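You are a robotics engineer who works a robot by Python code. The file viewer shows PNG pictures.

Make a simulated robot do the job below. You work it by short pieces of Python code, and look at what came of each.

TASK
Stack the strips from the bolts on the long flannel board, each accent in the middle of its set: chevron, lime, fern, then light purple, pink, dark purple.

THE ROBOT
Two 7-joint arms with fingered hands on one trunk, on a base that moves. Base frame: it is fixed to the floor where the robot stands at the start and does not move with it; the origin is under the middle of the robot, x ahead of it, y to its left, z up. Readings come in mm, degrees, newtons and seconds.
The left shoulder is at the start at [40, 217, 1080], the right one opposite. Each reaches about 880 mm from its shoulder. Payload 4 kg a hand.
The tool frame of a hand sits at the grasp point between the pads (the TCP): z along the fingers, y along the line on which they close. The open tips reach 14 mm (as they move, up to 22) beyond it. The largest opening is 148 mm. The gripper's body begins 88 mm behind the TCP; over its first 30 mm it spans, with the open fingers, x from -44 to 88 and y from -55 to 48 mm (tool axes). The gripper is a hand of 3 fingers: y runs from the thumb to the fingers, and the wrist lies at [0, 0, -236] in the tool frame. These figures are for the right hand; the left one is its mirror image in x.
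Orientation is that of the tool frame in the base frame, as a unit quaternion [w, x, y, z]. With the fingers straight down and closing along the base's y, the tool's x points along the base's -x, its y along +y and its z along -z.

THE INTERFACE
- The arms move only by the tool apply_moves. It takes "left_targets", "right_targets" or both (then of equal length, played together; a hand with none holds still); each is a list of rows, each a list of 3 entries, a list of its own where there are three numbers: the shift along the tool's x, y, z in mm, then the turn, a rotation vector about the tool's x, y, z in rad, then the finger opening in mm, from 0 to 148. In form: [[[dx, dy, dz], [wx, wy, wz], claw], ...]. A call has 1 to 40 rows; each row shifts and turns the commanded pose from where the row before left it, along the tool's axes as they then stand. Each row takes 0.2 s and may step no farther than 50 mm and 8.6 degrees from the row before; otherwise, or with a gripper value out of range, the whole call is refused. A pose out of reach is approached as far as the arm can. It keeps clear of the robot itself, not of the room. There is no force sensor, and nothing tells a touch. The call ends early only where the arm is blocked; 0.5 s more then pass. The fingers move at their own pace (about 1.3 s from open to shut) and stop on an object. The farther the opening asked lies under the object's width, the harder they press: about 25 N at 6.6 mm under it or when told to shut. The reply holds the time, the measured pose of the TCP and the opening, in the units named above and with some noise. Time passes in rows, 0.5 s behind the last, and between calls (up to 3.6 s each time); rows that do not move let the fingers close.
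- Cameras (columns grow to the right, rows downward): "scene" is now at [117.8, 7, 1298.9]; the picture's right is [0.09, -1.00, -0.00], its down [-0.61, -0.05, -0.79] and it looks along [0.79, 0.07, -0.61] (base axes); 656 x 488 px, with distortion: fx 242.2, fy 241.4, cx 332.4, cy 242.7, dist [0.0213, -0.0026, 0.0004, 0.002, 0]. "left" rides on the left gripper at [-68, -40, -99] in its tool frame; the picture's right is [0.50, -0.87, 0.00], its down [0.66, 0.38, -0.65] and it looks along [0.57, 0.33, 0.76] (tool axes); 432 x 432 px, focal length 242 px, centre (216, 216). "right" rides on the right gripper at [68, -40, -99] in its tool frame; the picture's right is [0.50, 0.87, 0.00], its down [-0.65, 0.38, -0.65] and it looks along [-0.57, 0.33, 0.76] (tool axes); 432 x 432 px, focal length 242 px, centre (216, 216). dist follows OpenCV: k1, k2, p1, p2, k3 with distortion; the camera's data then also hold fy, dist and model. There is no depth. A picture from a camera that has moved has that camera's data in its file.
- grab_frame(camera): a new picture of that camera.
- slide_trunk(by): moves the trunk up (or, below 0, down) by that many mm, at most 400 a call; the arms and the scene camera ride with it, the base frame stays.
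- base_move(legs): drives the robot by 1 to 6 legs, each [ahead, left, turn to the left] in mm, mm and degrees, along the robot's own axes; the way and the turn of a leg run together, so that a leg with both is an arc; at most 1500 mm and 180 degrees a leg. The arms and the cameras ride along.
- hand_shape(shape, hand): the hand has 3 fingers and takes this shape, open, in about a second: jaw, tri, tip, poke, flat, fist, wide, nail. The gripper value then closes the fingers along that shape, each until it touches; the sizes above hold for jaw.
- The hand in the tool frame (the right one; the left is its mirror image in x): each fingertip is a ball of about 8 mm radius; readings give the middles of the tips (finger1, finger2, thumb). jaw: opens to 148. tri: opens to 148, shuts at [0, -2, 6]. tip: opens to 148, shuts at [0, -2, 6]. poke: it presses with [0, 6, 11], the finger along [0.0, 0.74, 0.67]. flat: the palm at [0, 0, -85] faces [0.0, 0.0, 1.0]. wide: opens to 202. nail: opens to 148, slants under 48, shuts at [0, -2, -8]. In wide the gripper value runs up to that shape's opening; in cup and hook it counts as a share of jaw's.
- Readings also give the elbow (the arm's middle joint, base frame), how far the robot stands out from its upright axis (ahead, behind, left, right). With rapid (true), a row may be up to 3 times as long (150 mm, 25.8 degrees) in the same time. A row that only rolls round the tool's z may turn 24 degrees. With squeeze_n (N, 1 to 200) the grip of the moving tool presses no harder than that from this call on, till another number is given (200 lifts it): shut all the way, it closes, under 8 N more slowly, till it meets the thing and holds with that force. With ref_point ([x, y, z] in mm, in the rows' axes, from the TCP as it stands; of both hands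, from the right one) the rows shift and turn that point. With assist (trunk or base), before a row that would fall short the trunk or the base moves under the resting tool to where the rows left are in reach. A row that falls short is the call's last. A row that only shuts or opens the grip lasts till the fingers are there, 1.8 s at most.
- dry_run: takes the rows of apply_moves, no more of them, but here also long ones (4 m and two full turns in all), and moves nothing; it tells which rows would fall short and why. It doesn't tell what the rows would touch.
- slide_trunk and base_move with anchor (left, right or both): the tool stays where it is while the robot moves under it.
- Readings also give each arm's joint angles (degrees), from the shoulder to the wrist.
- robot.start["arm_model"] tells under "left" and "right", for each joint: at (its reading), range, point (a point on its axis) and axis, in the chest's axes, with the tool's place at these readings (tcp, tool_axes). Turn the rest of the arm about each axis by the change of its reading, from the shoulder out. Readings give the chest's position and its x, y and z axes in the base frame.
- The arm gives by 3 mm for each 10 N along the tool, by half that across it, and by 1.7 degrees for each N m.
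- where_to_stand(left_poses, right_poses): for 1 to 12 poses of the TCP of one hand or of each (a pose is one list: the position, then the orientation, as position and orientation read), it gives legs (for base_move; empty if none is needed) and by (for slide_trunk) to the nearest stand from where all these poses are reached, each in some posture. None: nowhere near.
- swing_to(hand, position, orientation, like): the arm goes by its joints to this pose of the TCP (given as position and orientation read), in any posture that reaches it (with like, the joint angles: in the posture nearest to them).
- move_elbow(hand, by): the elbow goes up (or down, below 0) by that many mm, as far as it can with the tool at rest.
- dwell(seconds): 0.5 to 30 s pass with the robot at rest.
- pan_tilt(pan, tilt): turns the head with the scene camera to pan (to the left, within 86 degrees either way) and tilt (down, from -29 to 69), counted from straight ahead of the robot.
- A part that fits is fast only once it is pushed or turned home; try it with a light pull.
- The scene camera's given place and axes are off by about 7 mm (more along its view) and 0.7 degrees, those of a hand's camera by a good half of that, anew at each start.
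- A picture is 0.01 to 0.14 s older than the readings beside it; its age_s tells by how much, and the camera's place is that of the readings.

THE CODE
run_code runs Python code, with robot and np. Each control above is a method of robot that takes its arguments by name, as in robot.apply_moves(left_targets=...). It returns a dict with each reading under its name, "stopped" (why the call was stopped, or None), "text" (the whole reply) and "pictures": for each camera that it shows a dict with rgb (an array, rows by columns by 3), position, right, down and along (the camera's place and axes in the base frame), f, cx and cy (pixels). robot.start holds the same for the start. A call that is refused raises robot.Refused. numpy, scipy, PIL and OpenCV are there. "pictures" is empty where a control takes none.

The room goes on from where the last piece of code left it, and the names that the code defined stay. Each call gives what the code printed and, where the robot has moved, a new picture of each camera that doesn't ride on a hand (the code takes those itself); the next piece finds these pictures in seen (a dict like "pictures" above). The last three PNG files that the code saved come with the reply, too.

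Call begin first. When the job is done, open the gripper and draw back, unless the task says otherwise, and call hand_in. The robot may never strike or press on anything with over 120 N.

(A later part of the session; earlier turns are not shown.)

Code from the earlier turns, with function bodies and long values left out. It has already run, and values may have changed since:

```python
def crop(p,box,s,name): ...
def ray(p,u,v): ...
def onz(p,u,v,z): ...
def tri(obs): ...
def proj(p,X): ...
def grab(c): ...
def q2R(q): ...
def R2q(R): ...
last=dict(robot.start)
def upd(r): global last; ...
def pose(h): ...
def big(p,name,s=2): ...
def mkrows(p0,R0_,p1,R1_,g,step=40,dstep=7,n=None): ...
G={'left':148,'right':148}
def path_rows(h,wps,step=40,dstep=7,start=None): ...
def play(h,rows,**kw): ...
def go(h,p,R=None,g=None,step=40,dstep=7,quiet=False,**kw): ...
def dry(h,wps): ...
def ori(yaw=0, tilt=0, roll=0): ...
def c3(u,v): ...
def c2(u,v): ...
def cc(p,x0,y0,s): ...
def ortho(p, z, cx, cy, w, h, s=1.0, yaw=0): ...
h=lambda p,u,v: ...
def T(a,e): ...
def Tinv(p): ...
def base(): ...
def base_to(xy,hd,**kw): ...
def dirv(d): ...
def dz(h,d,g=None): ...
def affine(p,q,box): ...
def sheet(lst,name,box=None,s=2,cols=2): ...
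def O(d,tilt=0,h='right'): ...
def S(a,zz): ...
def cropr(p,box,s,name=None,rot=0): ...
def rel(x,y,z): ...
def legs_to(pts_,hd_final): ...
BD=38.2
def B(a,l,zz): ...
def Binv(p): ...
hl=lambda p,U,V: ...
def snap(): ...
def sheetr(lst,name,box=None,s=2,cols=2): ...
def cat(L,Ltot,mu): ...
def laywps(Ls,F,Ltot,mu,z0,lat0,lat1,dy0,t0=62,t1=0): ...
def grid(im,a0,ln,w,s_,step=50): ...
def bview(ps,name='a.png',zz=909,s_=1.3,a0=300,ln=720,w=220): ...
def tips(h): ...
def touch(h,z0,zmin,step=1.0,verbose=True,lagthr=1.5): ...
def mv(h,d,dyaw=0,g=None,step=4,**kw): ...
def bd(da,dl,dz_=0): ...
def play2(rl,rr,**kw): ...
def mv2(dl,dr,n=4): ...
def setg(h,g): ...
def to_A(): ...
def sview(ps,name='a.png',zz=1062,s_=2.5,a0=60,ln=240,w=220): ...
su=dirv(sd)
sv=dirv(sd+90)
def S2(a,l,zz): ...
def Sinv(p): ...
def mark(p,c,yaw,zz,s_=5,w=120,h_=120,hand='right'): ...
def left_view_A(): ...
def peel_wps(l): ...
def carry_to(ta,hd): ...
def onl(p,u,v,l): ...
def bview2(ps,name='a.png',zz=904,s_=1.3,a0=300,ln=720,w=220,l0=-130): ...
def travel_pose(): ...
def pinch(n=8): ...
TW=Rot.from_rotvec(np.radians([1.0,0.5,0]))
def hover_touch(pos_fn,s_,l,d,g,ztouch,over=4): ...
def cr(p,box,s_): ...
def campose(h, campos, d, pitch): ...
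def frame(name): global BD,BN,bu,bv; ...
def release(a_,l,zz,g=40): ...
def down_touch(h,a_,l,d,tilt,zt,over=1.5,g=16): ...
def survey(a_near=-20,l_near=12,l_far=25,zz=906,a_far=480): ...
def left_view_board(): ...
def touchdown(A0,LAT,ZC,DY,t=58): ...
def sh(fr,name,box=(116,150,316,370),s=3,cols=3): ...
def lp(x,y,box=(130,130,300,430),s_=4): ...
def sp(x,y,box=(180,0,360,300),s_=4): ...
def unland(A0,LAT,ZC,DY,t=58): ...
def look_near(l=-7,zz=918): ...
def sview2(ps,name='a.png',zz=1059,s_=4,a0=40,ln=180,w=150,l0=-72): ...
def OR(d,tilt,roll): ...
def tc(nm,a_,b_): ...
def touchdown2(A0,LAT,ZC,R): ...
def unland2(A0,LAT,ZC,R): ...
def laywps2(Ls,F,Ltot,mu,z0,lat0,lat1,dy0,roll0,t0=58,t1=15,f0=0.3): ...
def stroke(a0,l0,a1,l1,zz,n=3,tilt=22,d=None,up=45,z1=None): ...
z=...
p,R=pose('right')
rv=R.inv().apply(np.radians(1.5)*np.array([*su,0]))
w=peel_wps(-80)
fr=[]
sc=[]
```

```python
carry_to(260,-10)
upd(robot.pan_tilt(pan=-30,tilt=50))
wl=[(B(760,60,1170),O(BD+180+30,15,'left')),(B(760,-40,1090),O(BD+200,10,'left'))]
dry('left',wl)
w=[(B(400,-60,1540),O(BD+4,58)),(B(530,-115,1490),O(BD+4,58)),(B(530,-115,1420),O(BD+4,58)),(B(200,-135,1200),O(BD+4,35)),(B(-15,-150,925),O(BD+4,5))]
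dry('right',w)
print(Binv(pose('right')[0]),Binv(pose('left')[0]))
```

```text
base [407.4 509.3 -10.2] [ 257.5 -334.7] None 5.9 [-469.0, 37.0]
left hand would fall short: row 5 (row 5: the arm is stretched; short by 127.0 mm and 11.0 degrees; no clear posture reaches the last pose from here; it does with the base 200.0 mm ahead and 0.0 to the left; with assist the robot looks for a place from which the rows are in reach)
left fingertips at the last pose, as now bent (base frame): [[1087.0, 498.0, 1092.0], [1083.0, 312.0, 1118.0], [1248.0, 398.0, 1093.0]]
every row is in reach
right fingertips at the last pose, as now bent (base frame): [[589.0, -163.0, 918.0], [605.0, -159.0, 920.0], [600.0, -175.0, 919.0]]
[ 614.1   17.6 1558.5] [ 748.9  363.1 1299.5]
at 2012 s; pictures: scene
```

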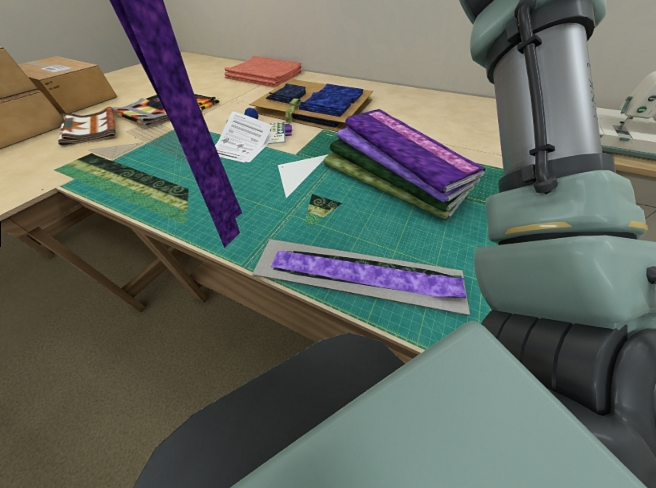

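```python
wl=[(B(720,200,1200),O(BD+180+50,20,'left')),(B(700,110,1110),O(BD+180+48,15,'left'))]
dry('left',wl)
r=play('left',path_rows('left',wl));print(Binv(pose('left')[0]))
w=[(B(520,-40,1530),O(BD+4,58)),(B(505,-115,1475),O(BD+4,58))]
r=play('right',path_rows('right',w,step=6,dstep=2));upd(robot.dwell(seconds=6))
l=grab('left');s=grab('scene')
cropr(l,(130,130,300,430),4,'a.png',180);crop(s,(200,0,380,300),4,'b.png')
```

```text
every row is in reach
left fingertips at the last pose, as now bent (base frame): [[907.0, 544.0, 1107.0], [992.0, 380.0, 1147.0], [1096.0, 531.0, 1108.0]]
[ 699.5  109.8 1110.1]
at 2033 s; pictures: scene, a.png, b.png
```

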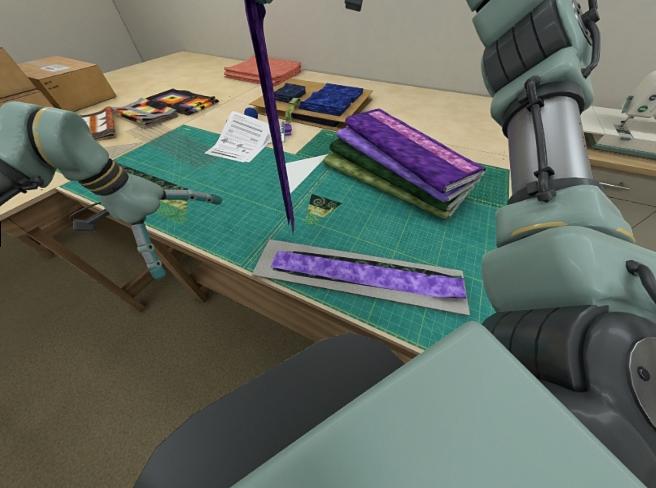

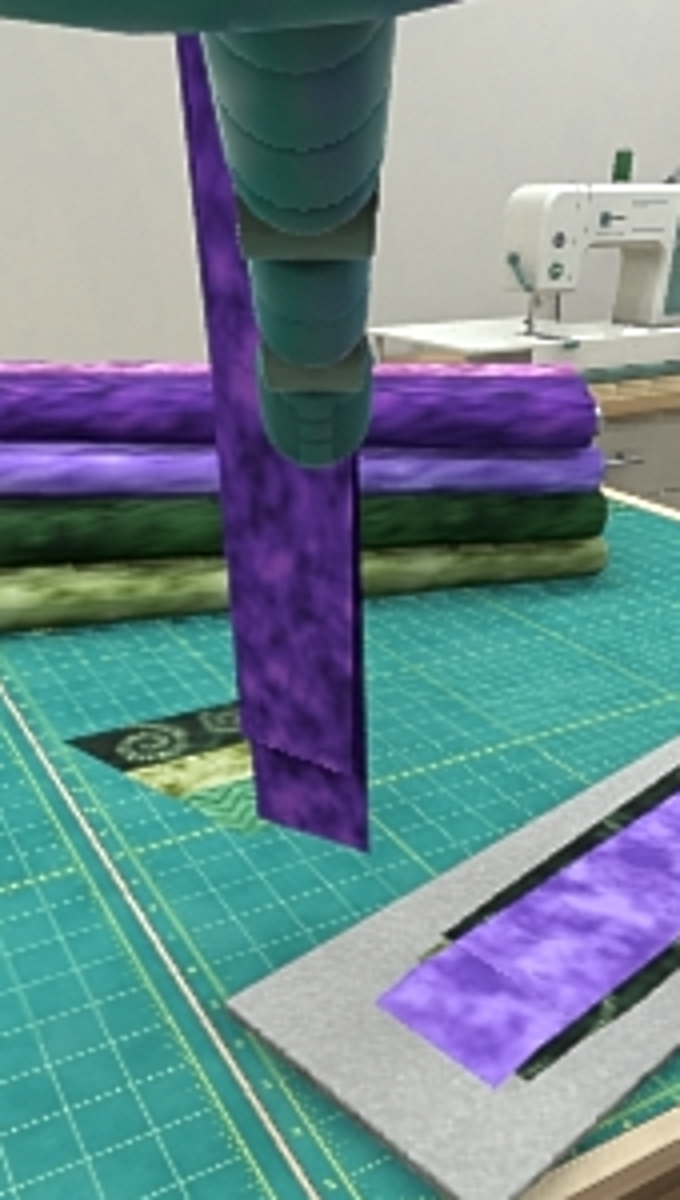

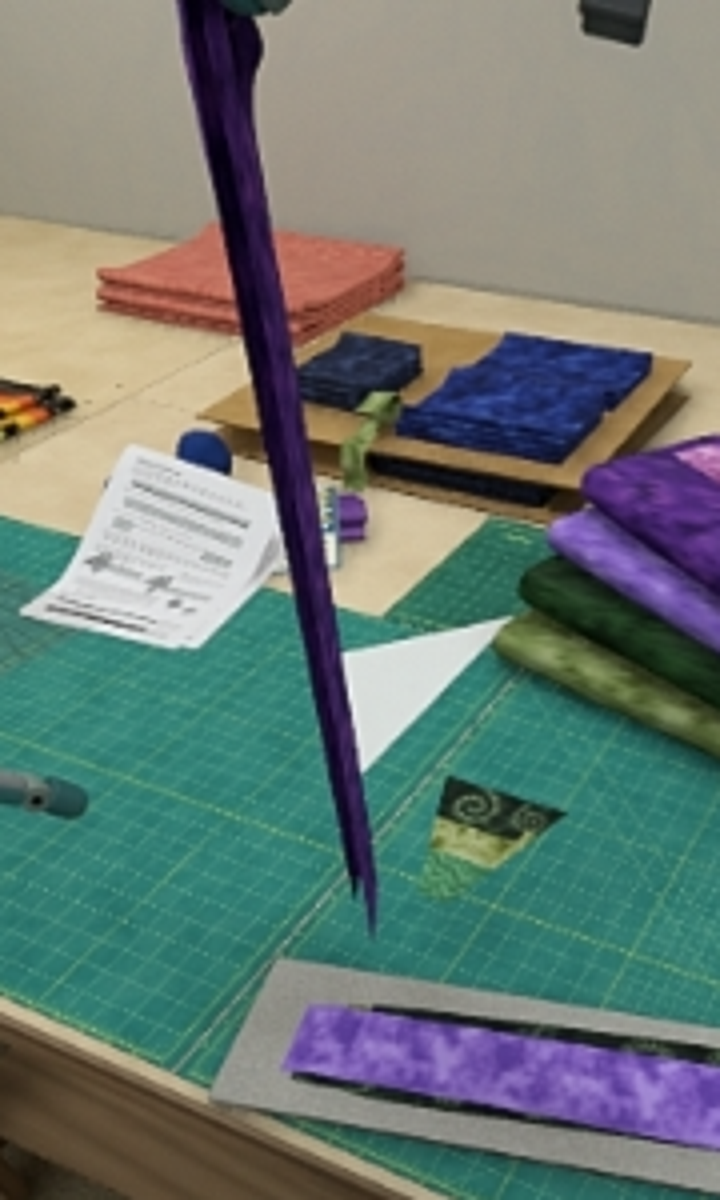

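```python
def tc2(nm,a_,b_,sbox):
    X,e=tri([(l,*lp(*a_)),(s,*sp(*b_,box=sbox))]);print(nm,Binv(X),e)
sb=(200,0,380,300)
tc2('low +l',(370,852),(373,940),sb);tc2('low -l',(258,815),(377,875),sb);tc2('top +l',(352,776),(355,896),sb)
tc2('board -l',(228,1003),(279,958),sb);tc2('lp -l',(377,1003),(312,1004),sb);tc2('lp +l',(497,1088),(282,1072),sb)
print(Binv(pose('right')[0]))
for a_ in [(370,852),(258,815)]:
    o,d=ray(l,*lp(*a_))
    print([Binv(o+d*(zz-o[2])/d[2]).round() for zz in (930,945,960)])
```

```text
low +l [507.2 -76.2 932.3] [3.8, 3.8]
low -l [ 524.2 -141.3  932.6] [0.3, 0.3]
top +l [516.9 -79.2 975.8] [3.1, 3.1]
board -l [592.7 -74.9 892.1] [4.0, 4.0]
lp -l [547.1 -30.  896.3] [2.6, 2.6]
lp +l [546.4  36.3 897.3] [2.5, 2.5]
[ 506.2 -113.2 1474.2]
[array([503., -84., 930.]), array([518., -68., 945.]), array([534., -53., 960.])]
[array([ 522., -145.,  930.]), array([ 536., -126.,  945.]), array([ 550., -107.,  960.])]
at 2033 s; pictures: none, as the robot has not moved
```

```python
def dragland(A0,LAT,ZC,R,upto=6):
    global fr,sc
    fr=[];sc=[]
    go('right',B(A0+2,LAT,ZC+20),R,step=3,dstep=1.5,quiet=True);upd(robot.dwell(seconds=5))
    for da,dz_ in [(0,5),(-10,-3),(-30,-7),(-55,-13),(-72,-18),(-84,-21)][:upto]:
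        go('right',B(A0+da,LAT,ZC+dz_),R,step=2,quiet=True);snap();sc.append(grab('scene'))
RD=O(BD-6,58)
dragland(520,-122,1430,RD)
sh(fr,'a.png',box=(160,140,280,250),s=5,cols=3)
sheet(sc,'b.png',box=(265,195,335,255),s=7,cols=3)
bview2([fr[-1],sc[-1]],'c.png',zz=905,s_=2.5,a0=480,ln=260,w=200,l0=-120)
```

```text
at 2054 s; pictures: scene, a.png, b.png, c.png
```

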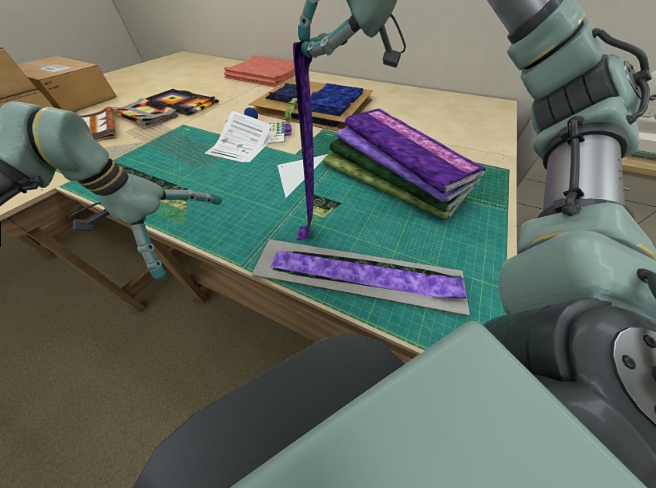

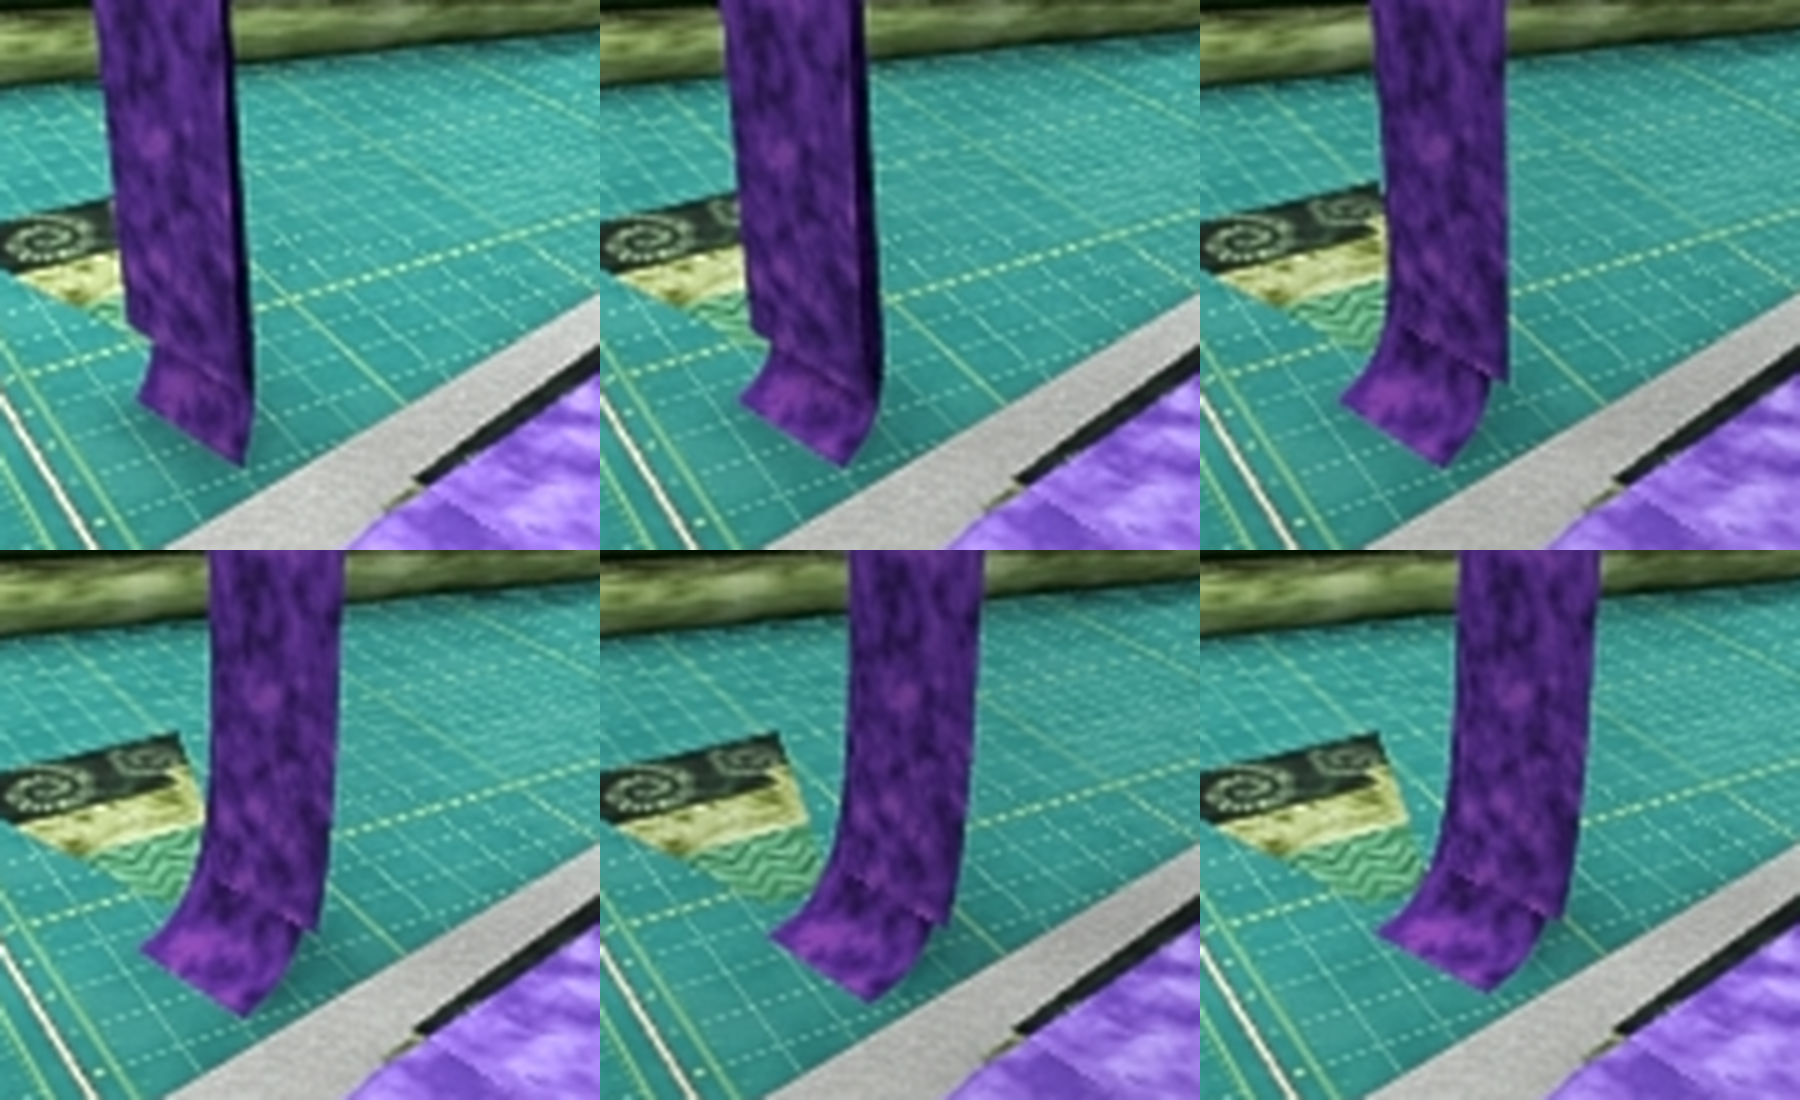

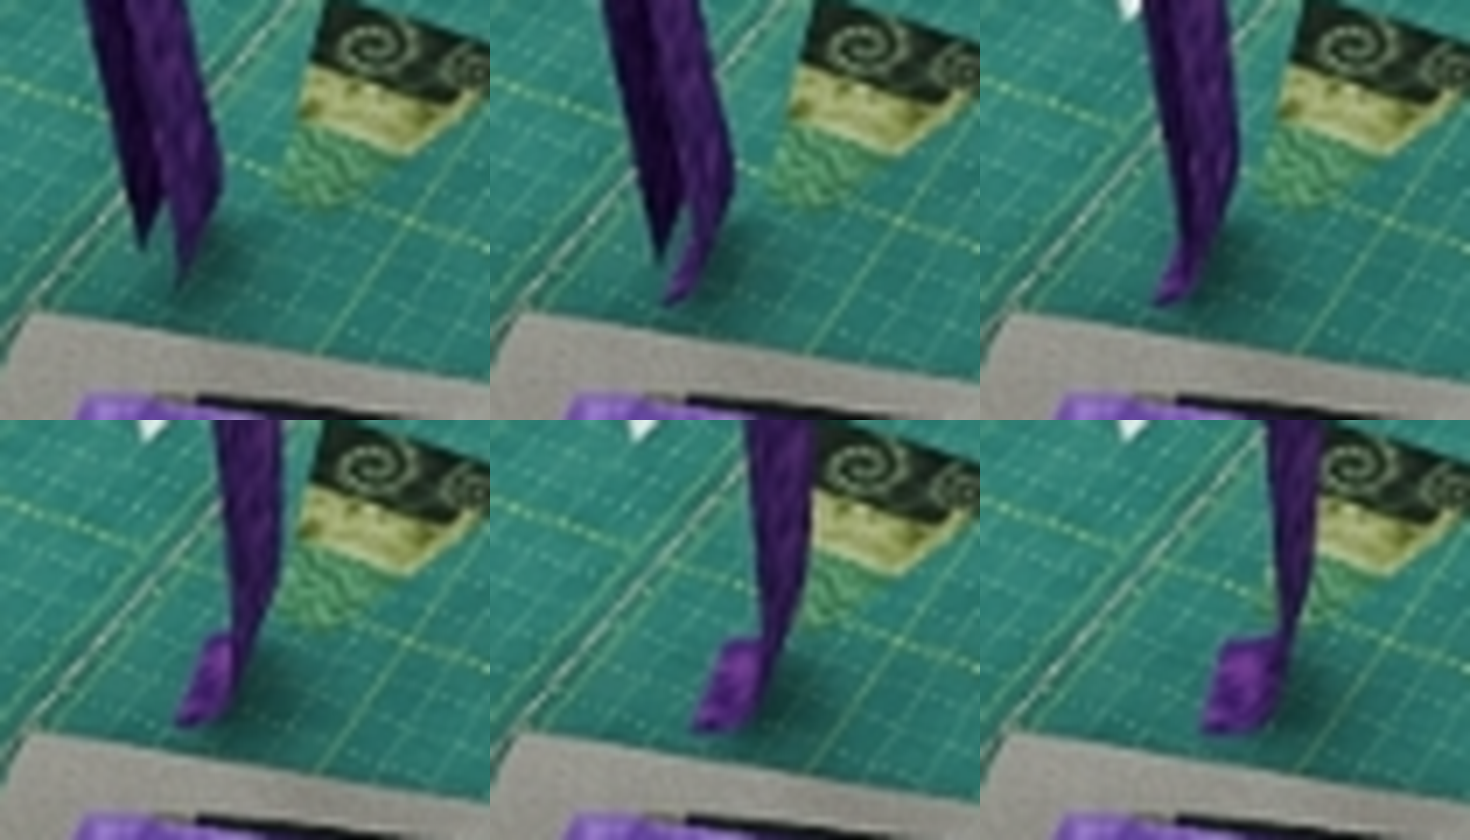

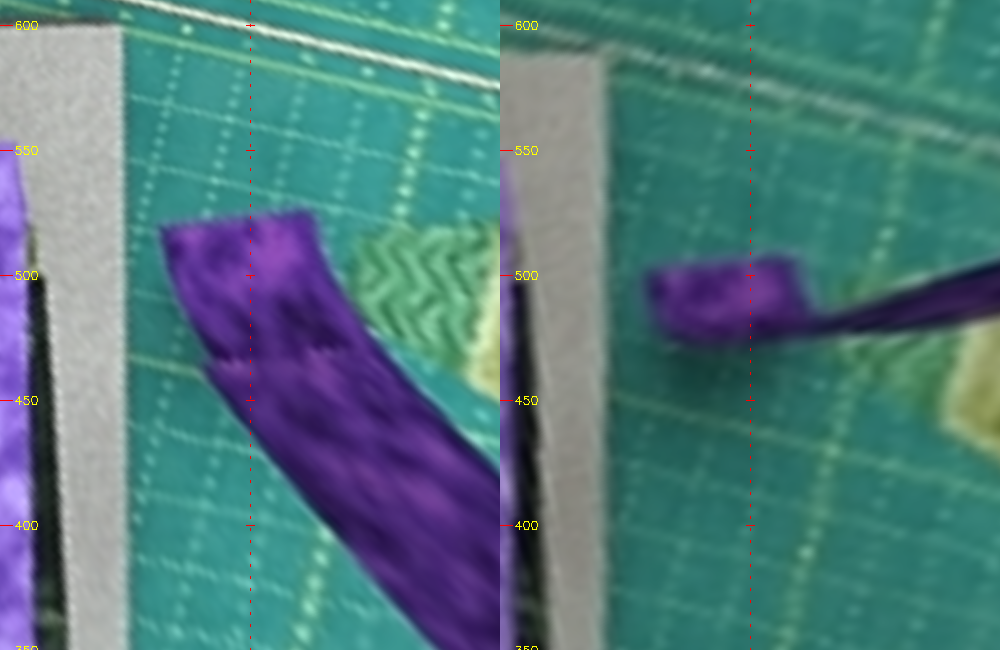

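```python
def laywps3(Ls,F,Ltot,mu,z0,lat0,lat1,d0,d1,t0=58,t1=10,f0=0.4):
    w=[]
    for L in Ls:
        x,hh=cat(L,Ltot,mu);f=min(1,x/Ltot);g=max(0,(f-f0)/(1-f0))
        w.append((B(F-x,lat0+(lat1-lat0)*f,z0+hh),O(BD+d0+(d1-d0)*g,t1+(t0-t1)*min(1,hh/500))))
    return w
fr=[];sc=[];rr=[]
w=laywps3([30,50,75,100,125,150],520,534,0.55,905,-118,-158,-6,4)+laywps3([200,250,300,350,400],518,526,0.45,911,-120,-156,-6,4)
for k in (slice(0,3),slice(3,6),slice(6,9),slice(9,11)):
    play('right',path_rows('right',w[k],step=7,dstep=2));snap();sc.append(grab('scene'));rr.append(grab('right'))
print(Binv(pose('right')[0]))
bview2([fr[1],fr[-1],sc[-1]],'b.png',zz=905,a0=260)
sh(rr[-2:],'a.png',box=(116,100,316,400),s=3,cols=2)
crop(sc[-1],(380,200,520,300),6,'c.png')
```

```text
[   1.8 -155.8  950.9]
at 2077 s; pictures: scene, b.png, a.png, c.png
```

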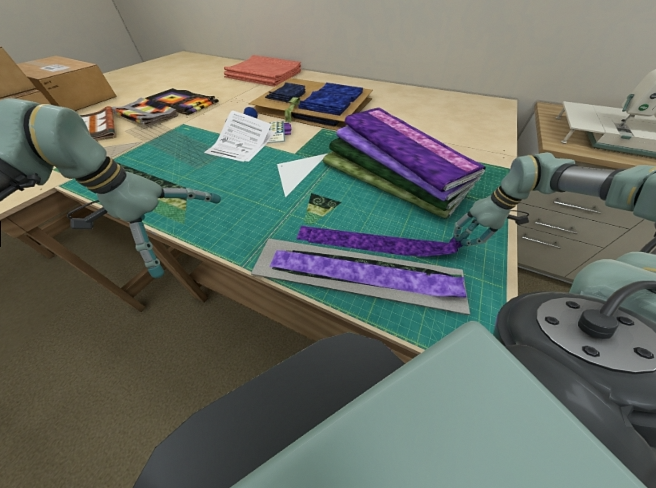

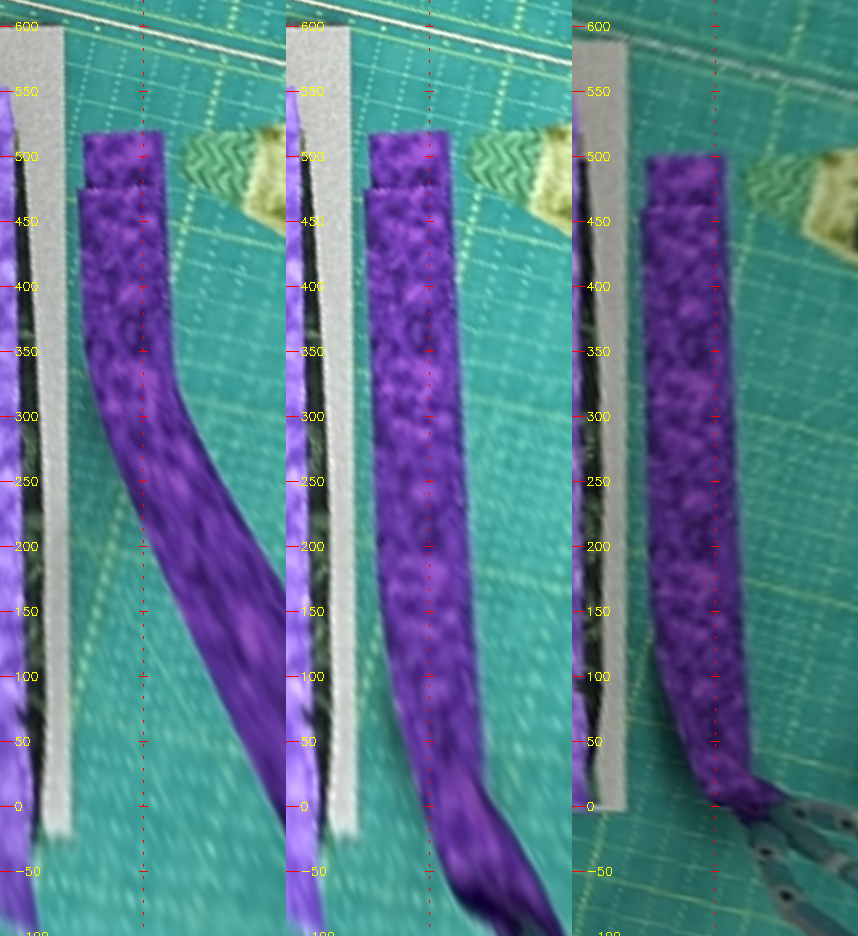

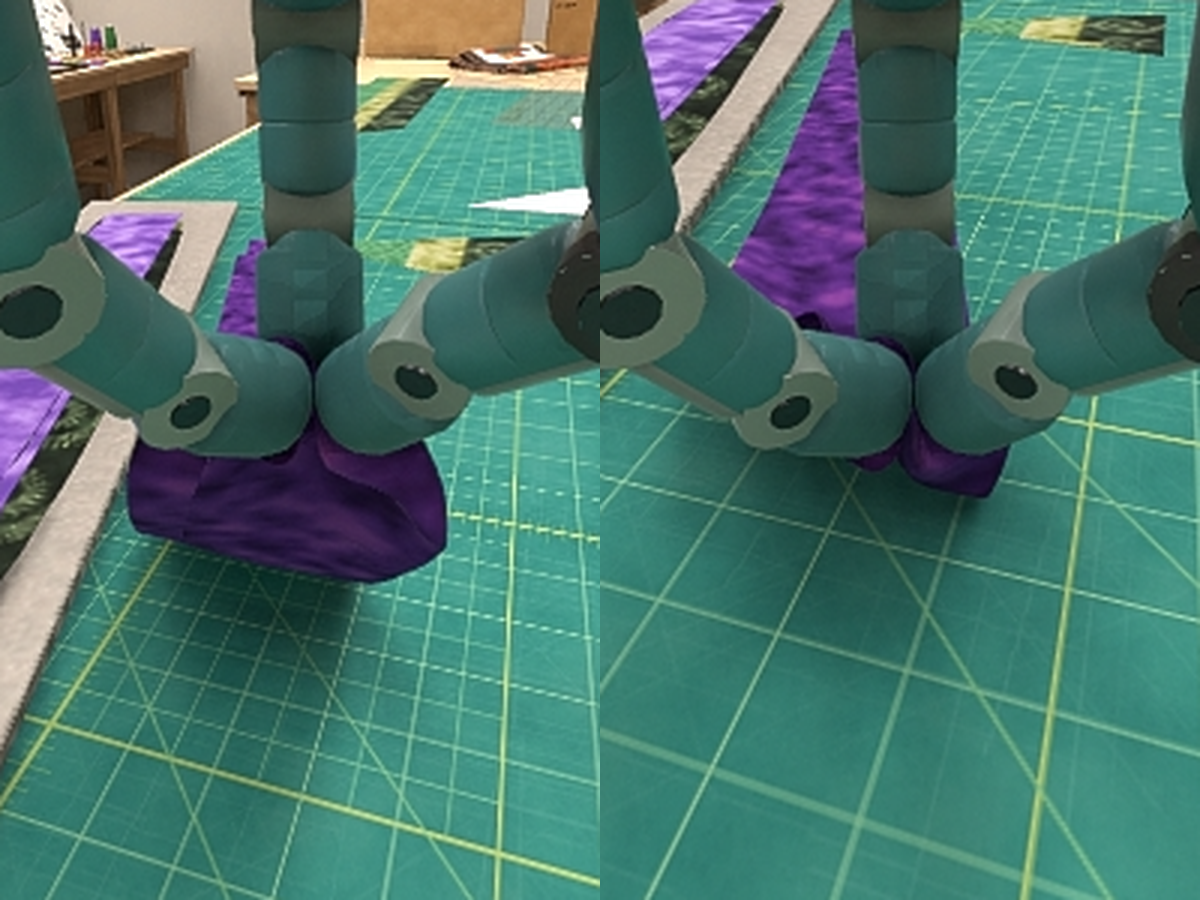

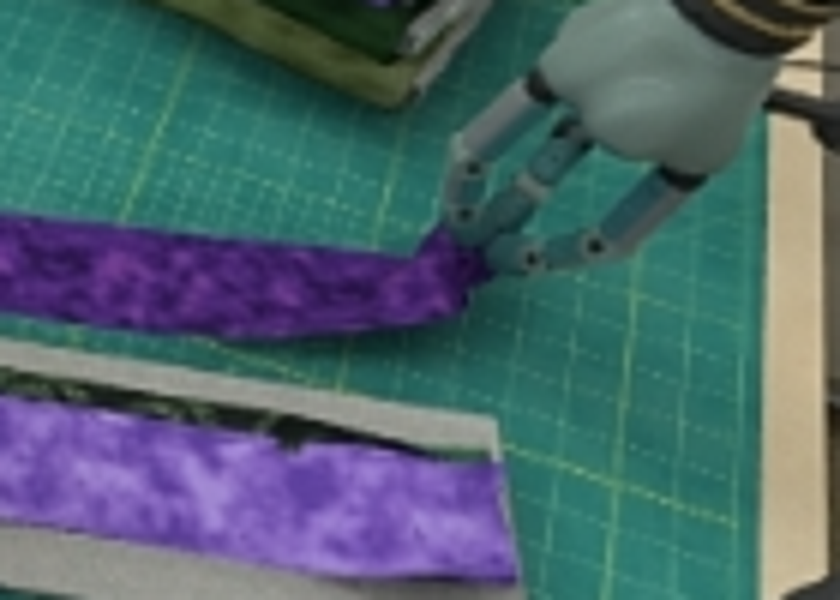

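```python
rr=[]
R=O(BD+3,0)*TW
go('right',B(-10,-148,932),R,step=3,dstep=2,quiet=True)
go('right',B(-15,-146,922),R,step=2,quiet=True);rr.append(grab('right'))
z=922
for k in range(5):
    r=dz('right',-1);z-=1;print(z,round(r['right_position'][2]-z,1))
rr.append(grab('right'))
r=play('right',[[[0,0,0],[0,0,0],41]],squeeze_n=200);print(r['right_opening']);rr.append(grab('right'))
mv('right',[0,0,25],step=4);rr.append(grab('right'))
go('right',B(-45,-146,968),O(BD+3,12),g=95,step=8,quiet=True);setg('right',95);a=grab('right');rr.append(a)
go('right',B(-10,-146,985),O(BD+3,-8),quiet=True);b=grab('right');rr.append(b)
sh(rr,'a.png',box=(116,130,316,330),s=3,cols=3)
bview2([a,b],'b.png',zz=907,s_=4,a0=40,ln=200,w=150,l0=-145)
```

```text
921 0.2
920 0.2
919 1.1
918 3.4
917 2.8
42.3
at 2090 s; pictures: scene, a.png, b.png
```

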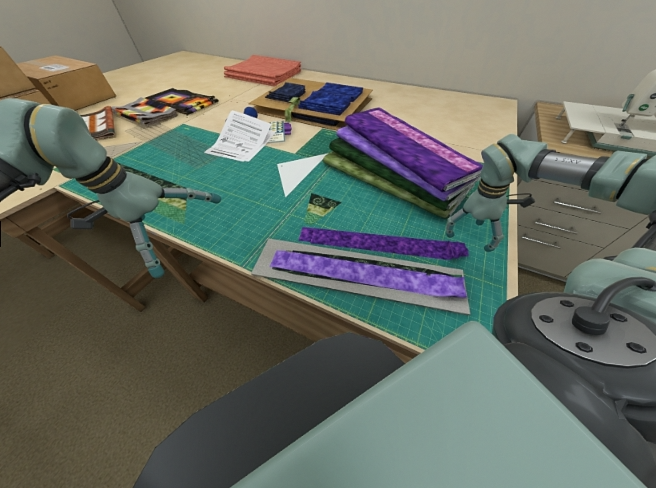

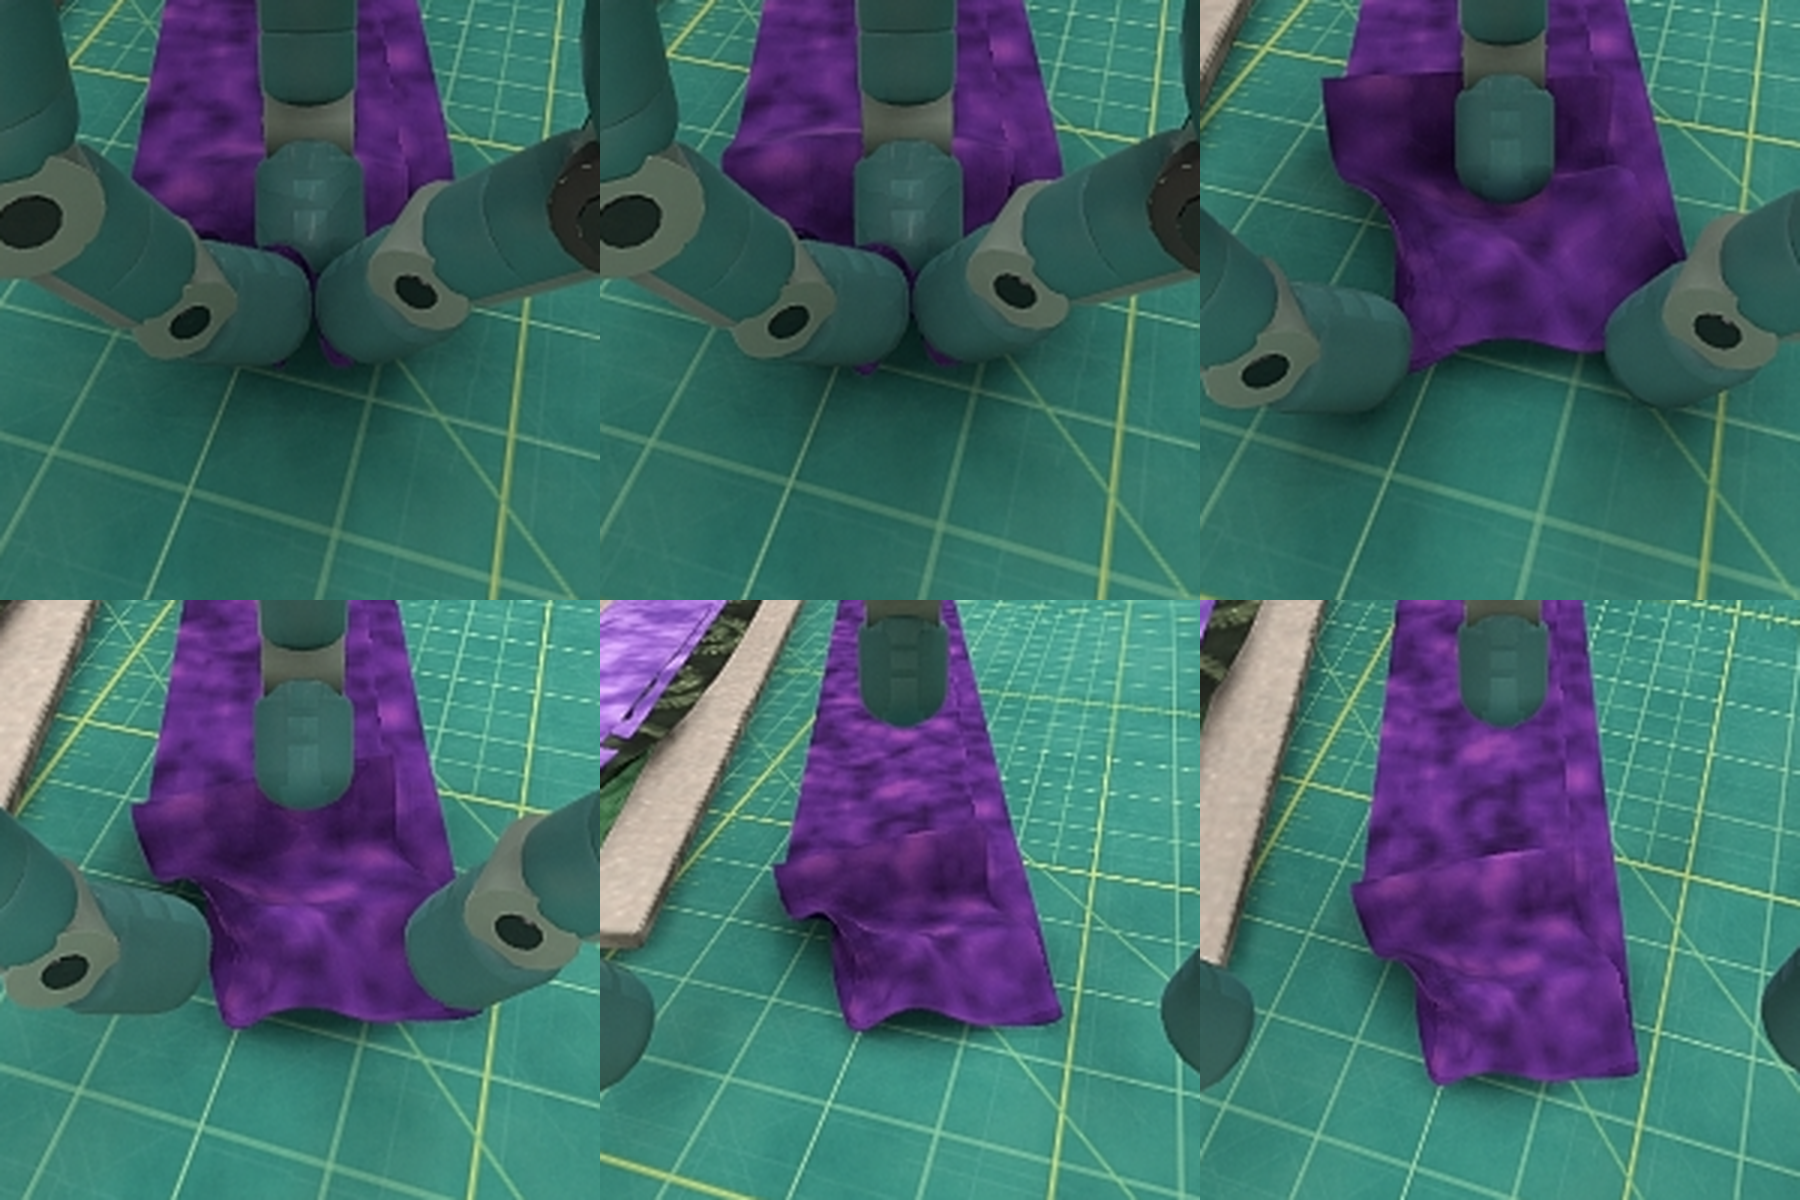

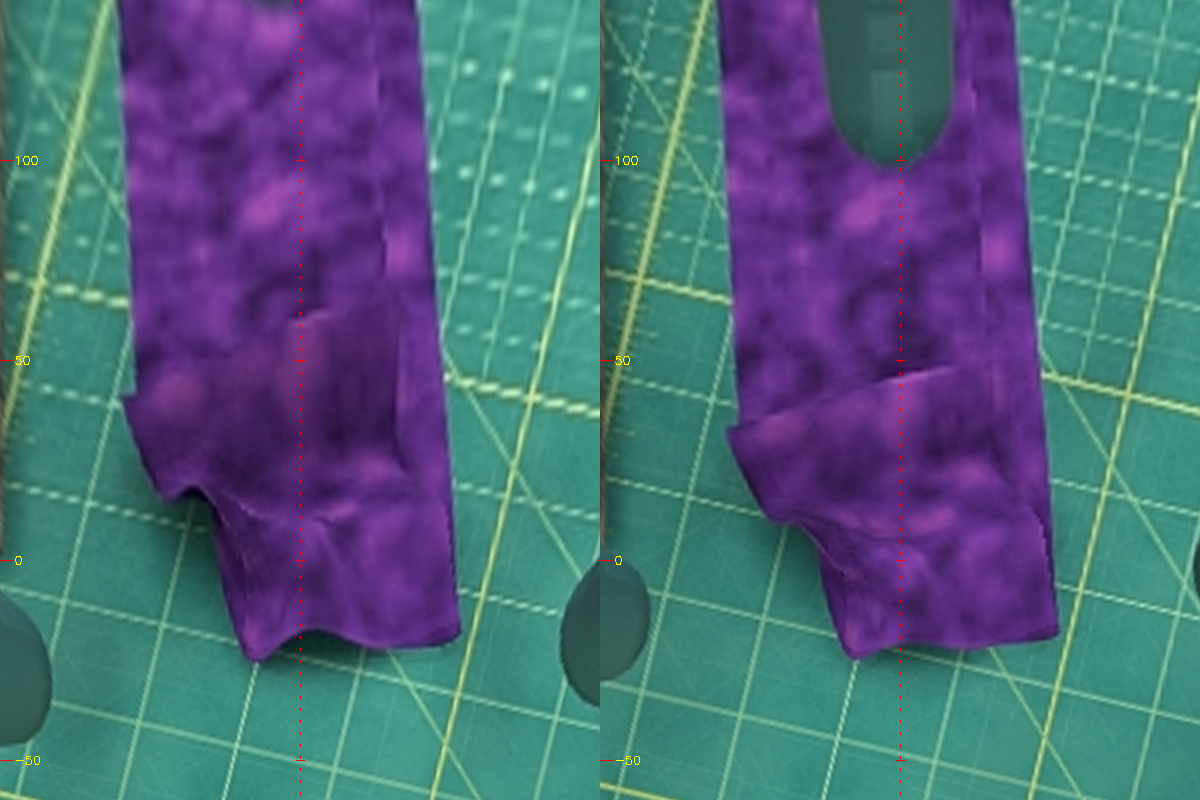

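```python
go('right',B(0,-140,1010),O(BD+3,15),g=0,quiet=True);setg('right',0)
dry('right',[(B(450,-113,990),O(BD+3,18)),(B(450,-113,916),O(BD+3,18)),(B(510,-111,916),O(BD+3,18))])
go('right',B(450,-113,990),O(BD+3,18),step=25)
down_touch('right',452,-113,BD+3,18,918.5,over=2,g=0)
fr=[grab('right')];sc=[grab('scene')];ll=[grab('left')]
for k in range(3):
    mv('right',bd(8,0.3,0),step=2);print(Binv(pose('right')[0]));fr.append(grab('right'));sc.append(grab('scene'));ll.append(grab('left'))
sh(fr,'a.png',box=(116,130,316,330),s=2.5,cols=4)
sh(ll,'b.png',box=(150,140,300,260),s=3.3,cols=4)
sheet(sc,'c.png',box=(420,225,490,275),s=7,cols=4)
```

```text
every row is in reach
right fingertips at the last pose, as now bent (base frame): [[965.0, 201.0, 908.0], [1007.0, 208.0, 920.0], [994.0, 169.0, 908.0]]
right at [941.3 152.8 991.8] err [1.5 0.3 1.8] ang 0.3 open 0.0
right [(922.0, -2.2), (920.5, -1.5), (919.0, 0.8), (917.5, 1.4), (916.5, 2.2)]
[ 460.1 -112.5  917.6]
[ 467.7 -112.9  918.4]
[ 475.  -111.8  917.9]
at 2105 s; pictures: scene, a.png, b.png, c.png
```

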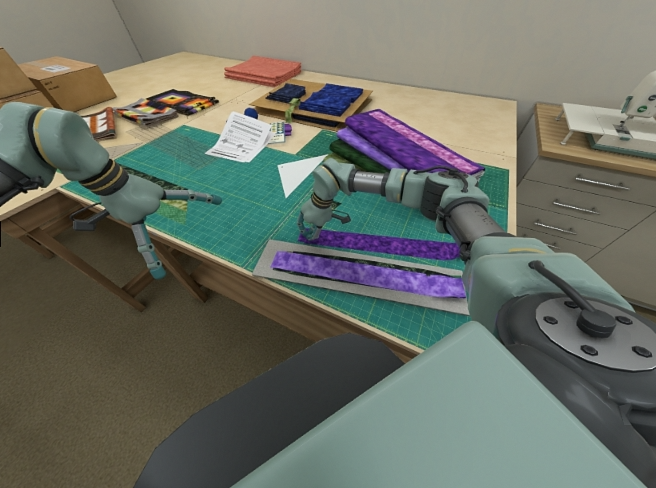

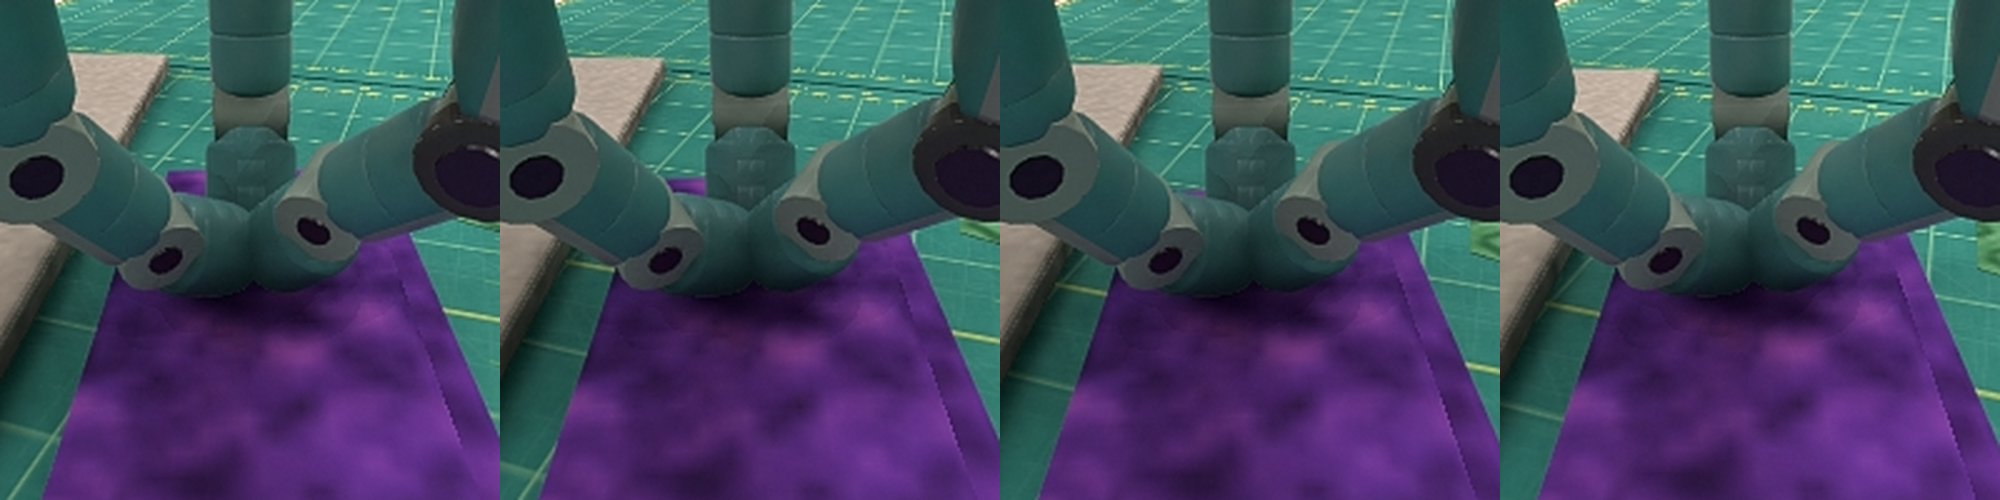

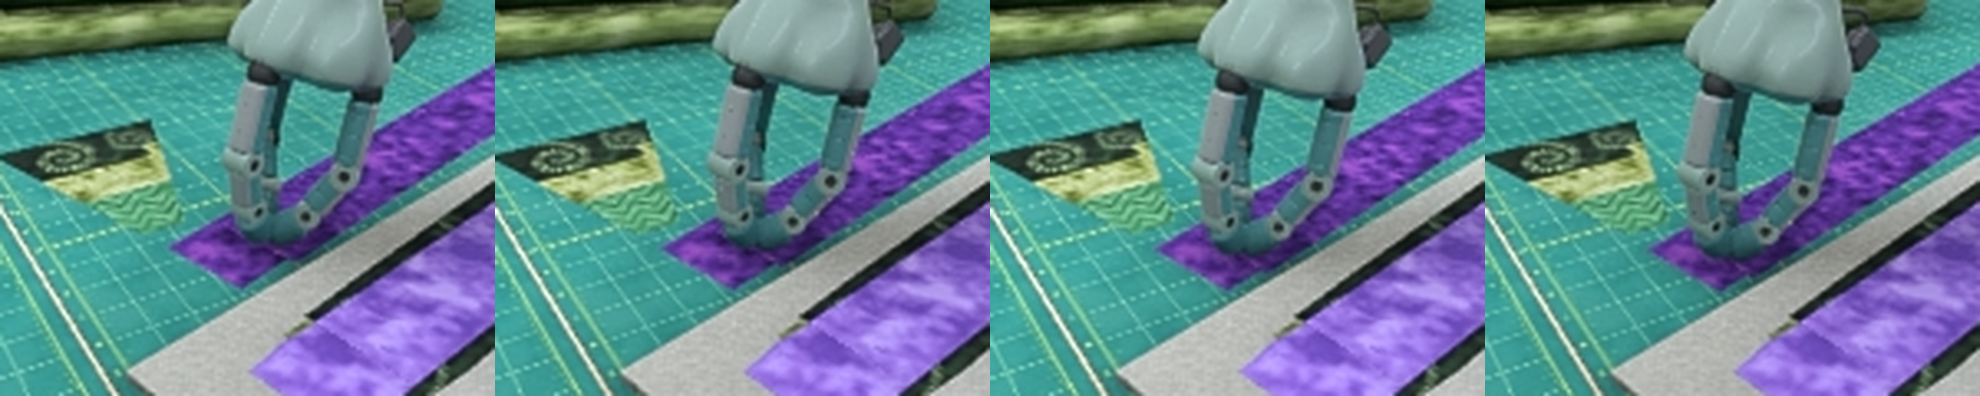

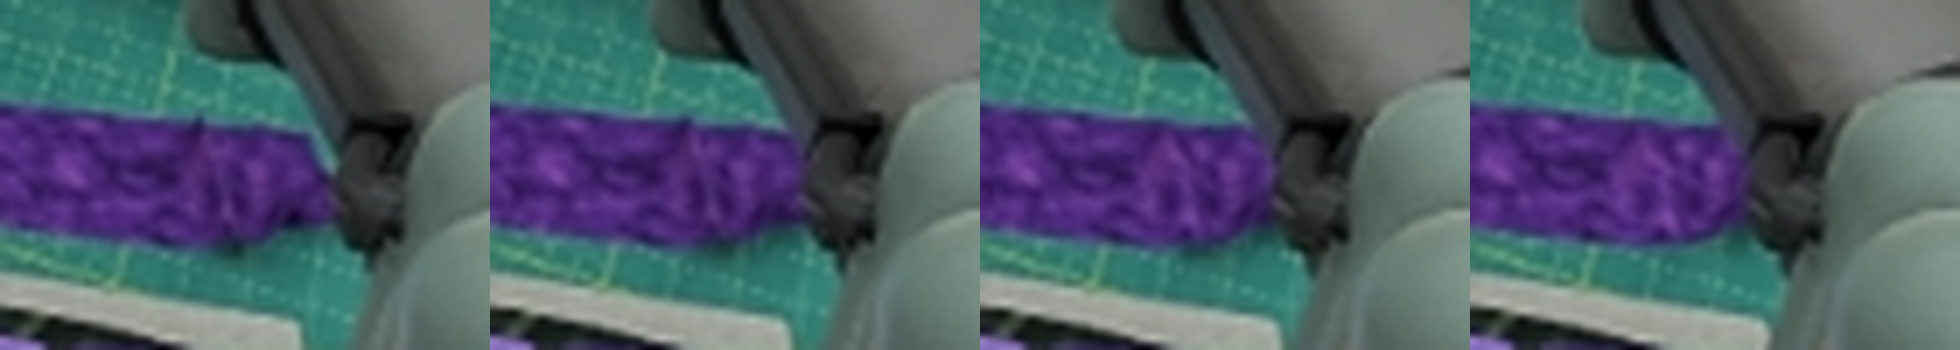

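```python
mv('right',bd(14,0.3,0),step=2);print(Binv(pose('right')[0]))
mv('right',[0,0,14],step=3);mv('right',[0,0,60],step=12)
go('right',B(200,-135,1010),O(BD+3,15),step=25,quiet=True);l=grab('left')
def look_lane(a0=-10,l0=-148):
    go('right',B(a0-35,l0,990),O(BD+3,12),step=25,quiet=True)
    go('right',B(a0-35,l0,962),O(BD+3,15),g=95,step=8,quiet=True);setg('right',95);a=grab('right')
    go('right',B(a0,l0,985),O(BD+3,-8),quiet=True);b=grab('right')
    sh([a,b],'a.png',box=(116,130,316,330),s=4,cols=2)
    bview2([a,b],'b.png',zz=907,s_=4,a0=40,ln=200,w=150,l0=-145)
    return a,b
a,b=look_lane()
bview2([l,grab('scene')],'c.png',zz=905,a0=260)
```

```text
[ 489.  -111.6  918.2]
at 2118 s; pictures: scene, a.png, b.png, c.png
```

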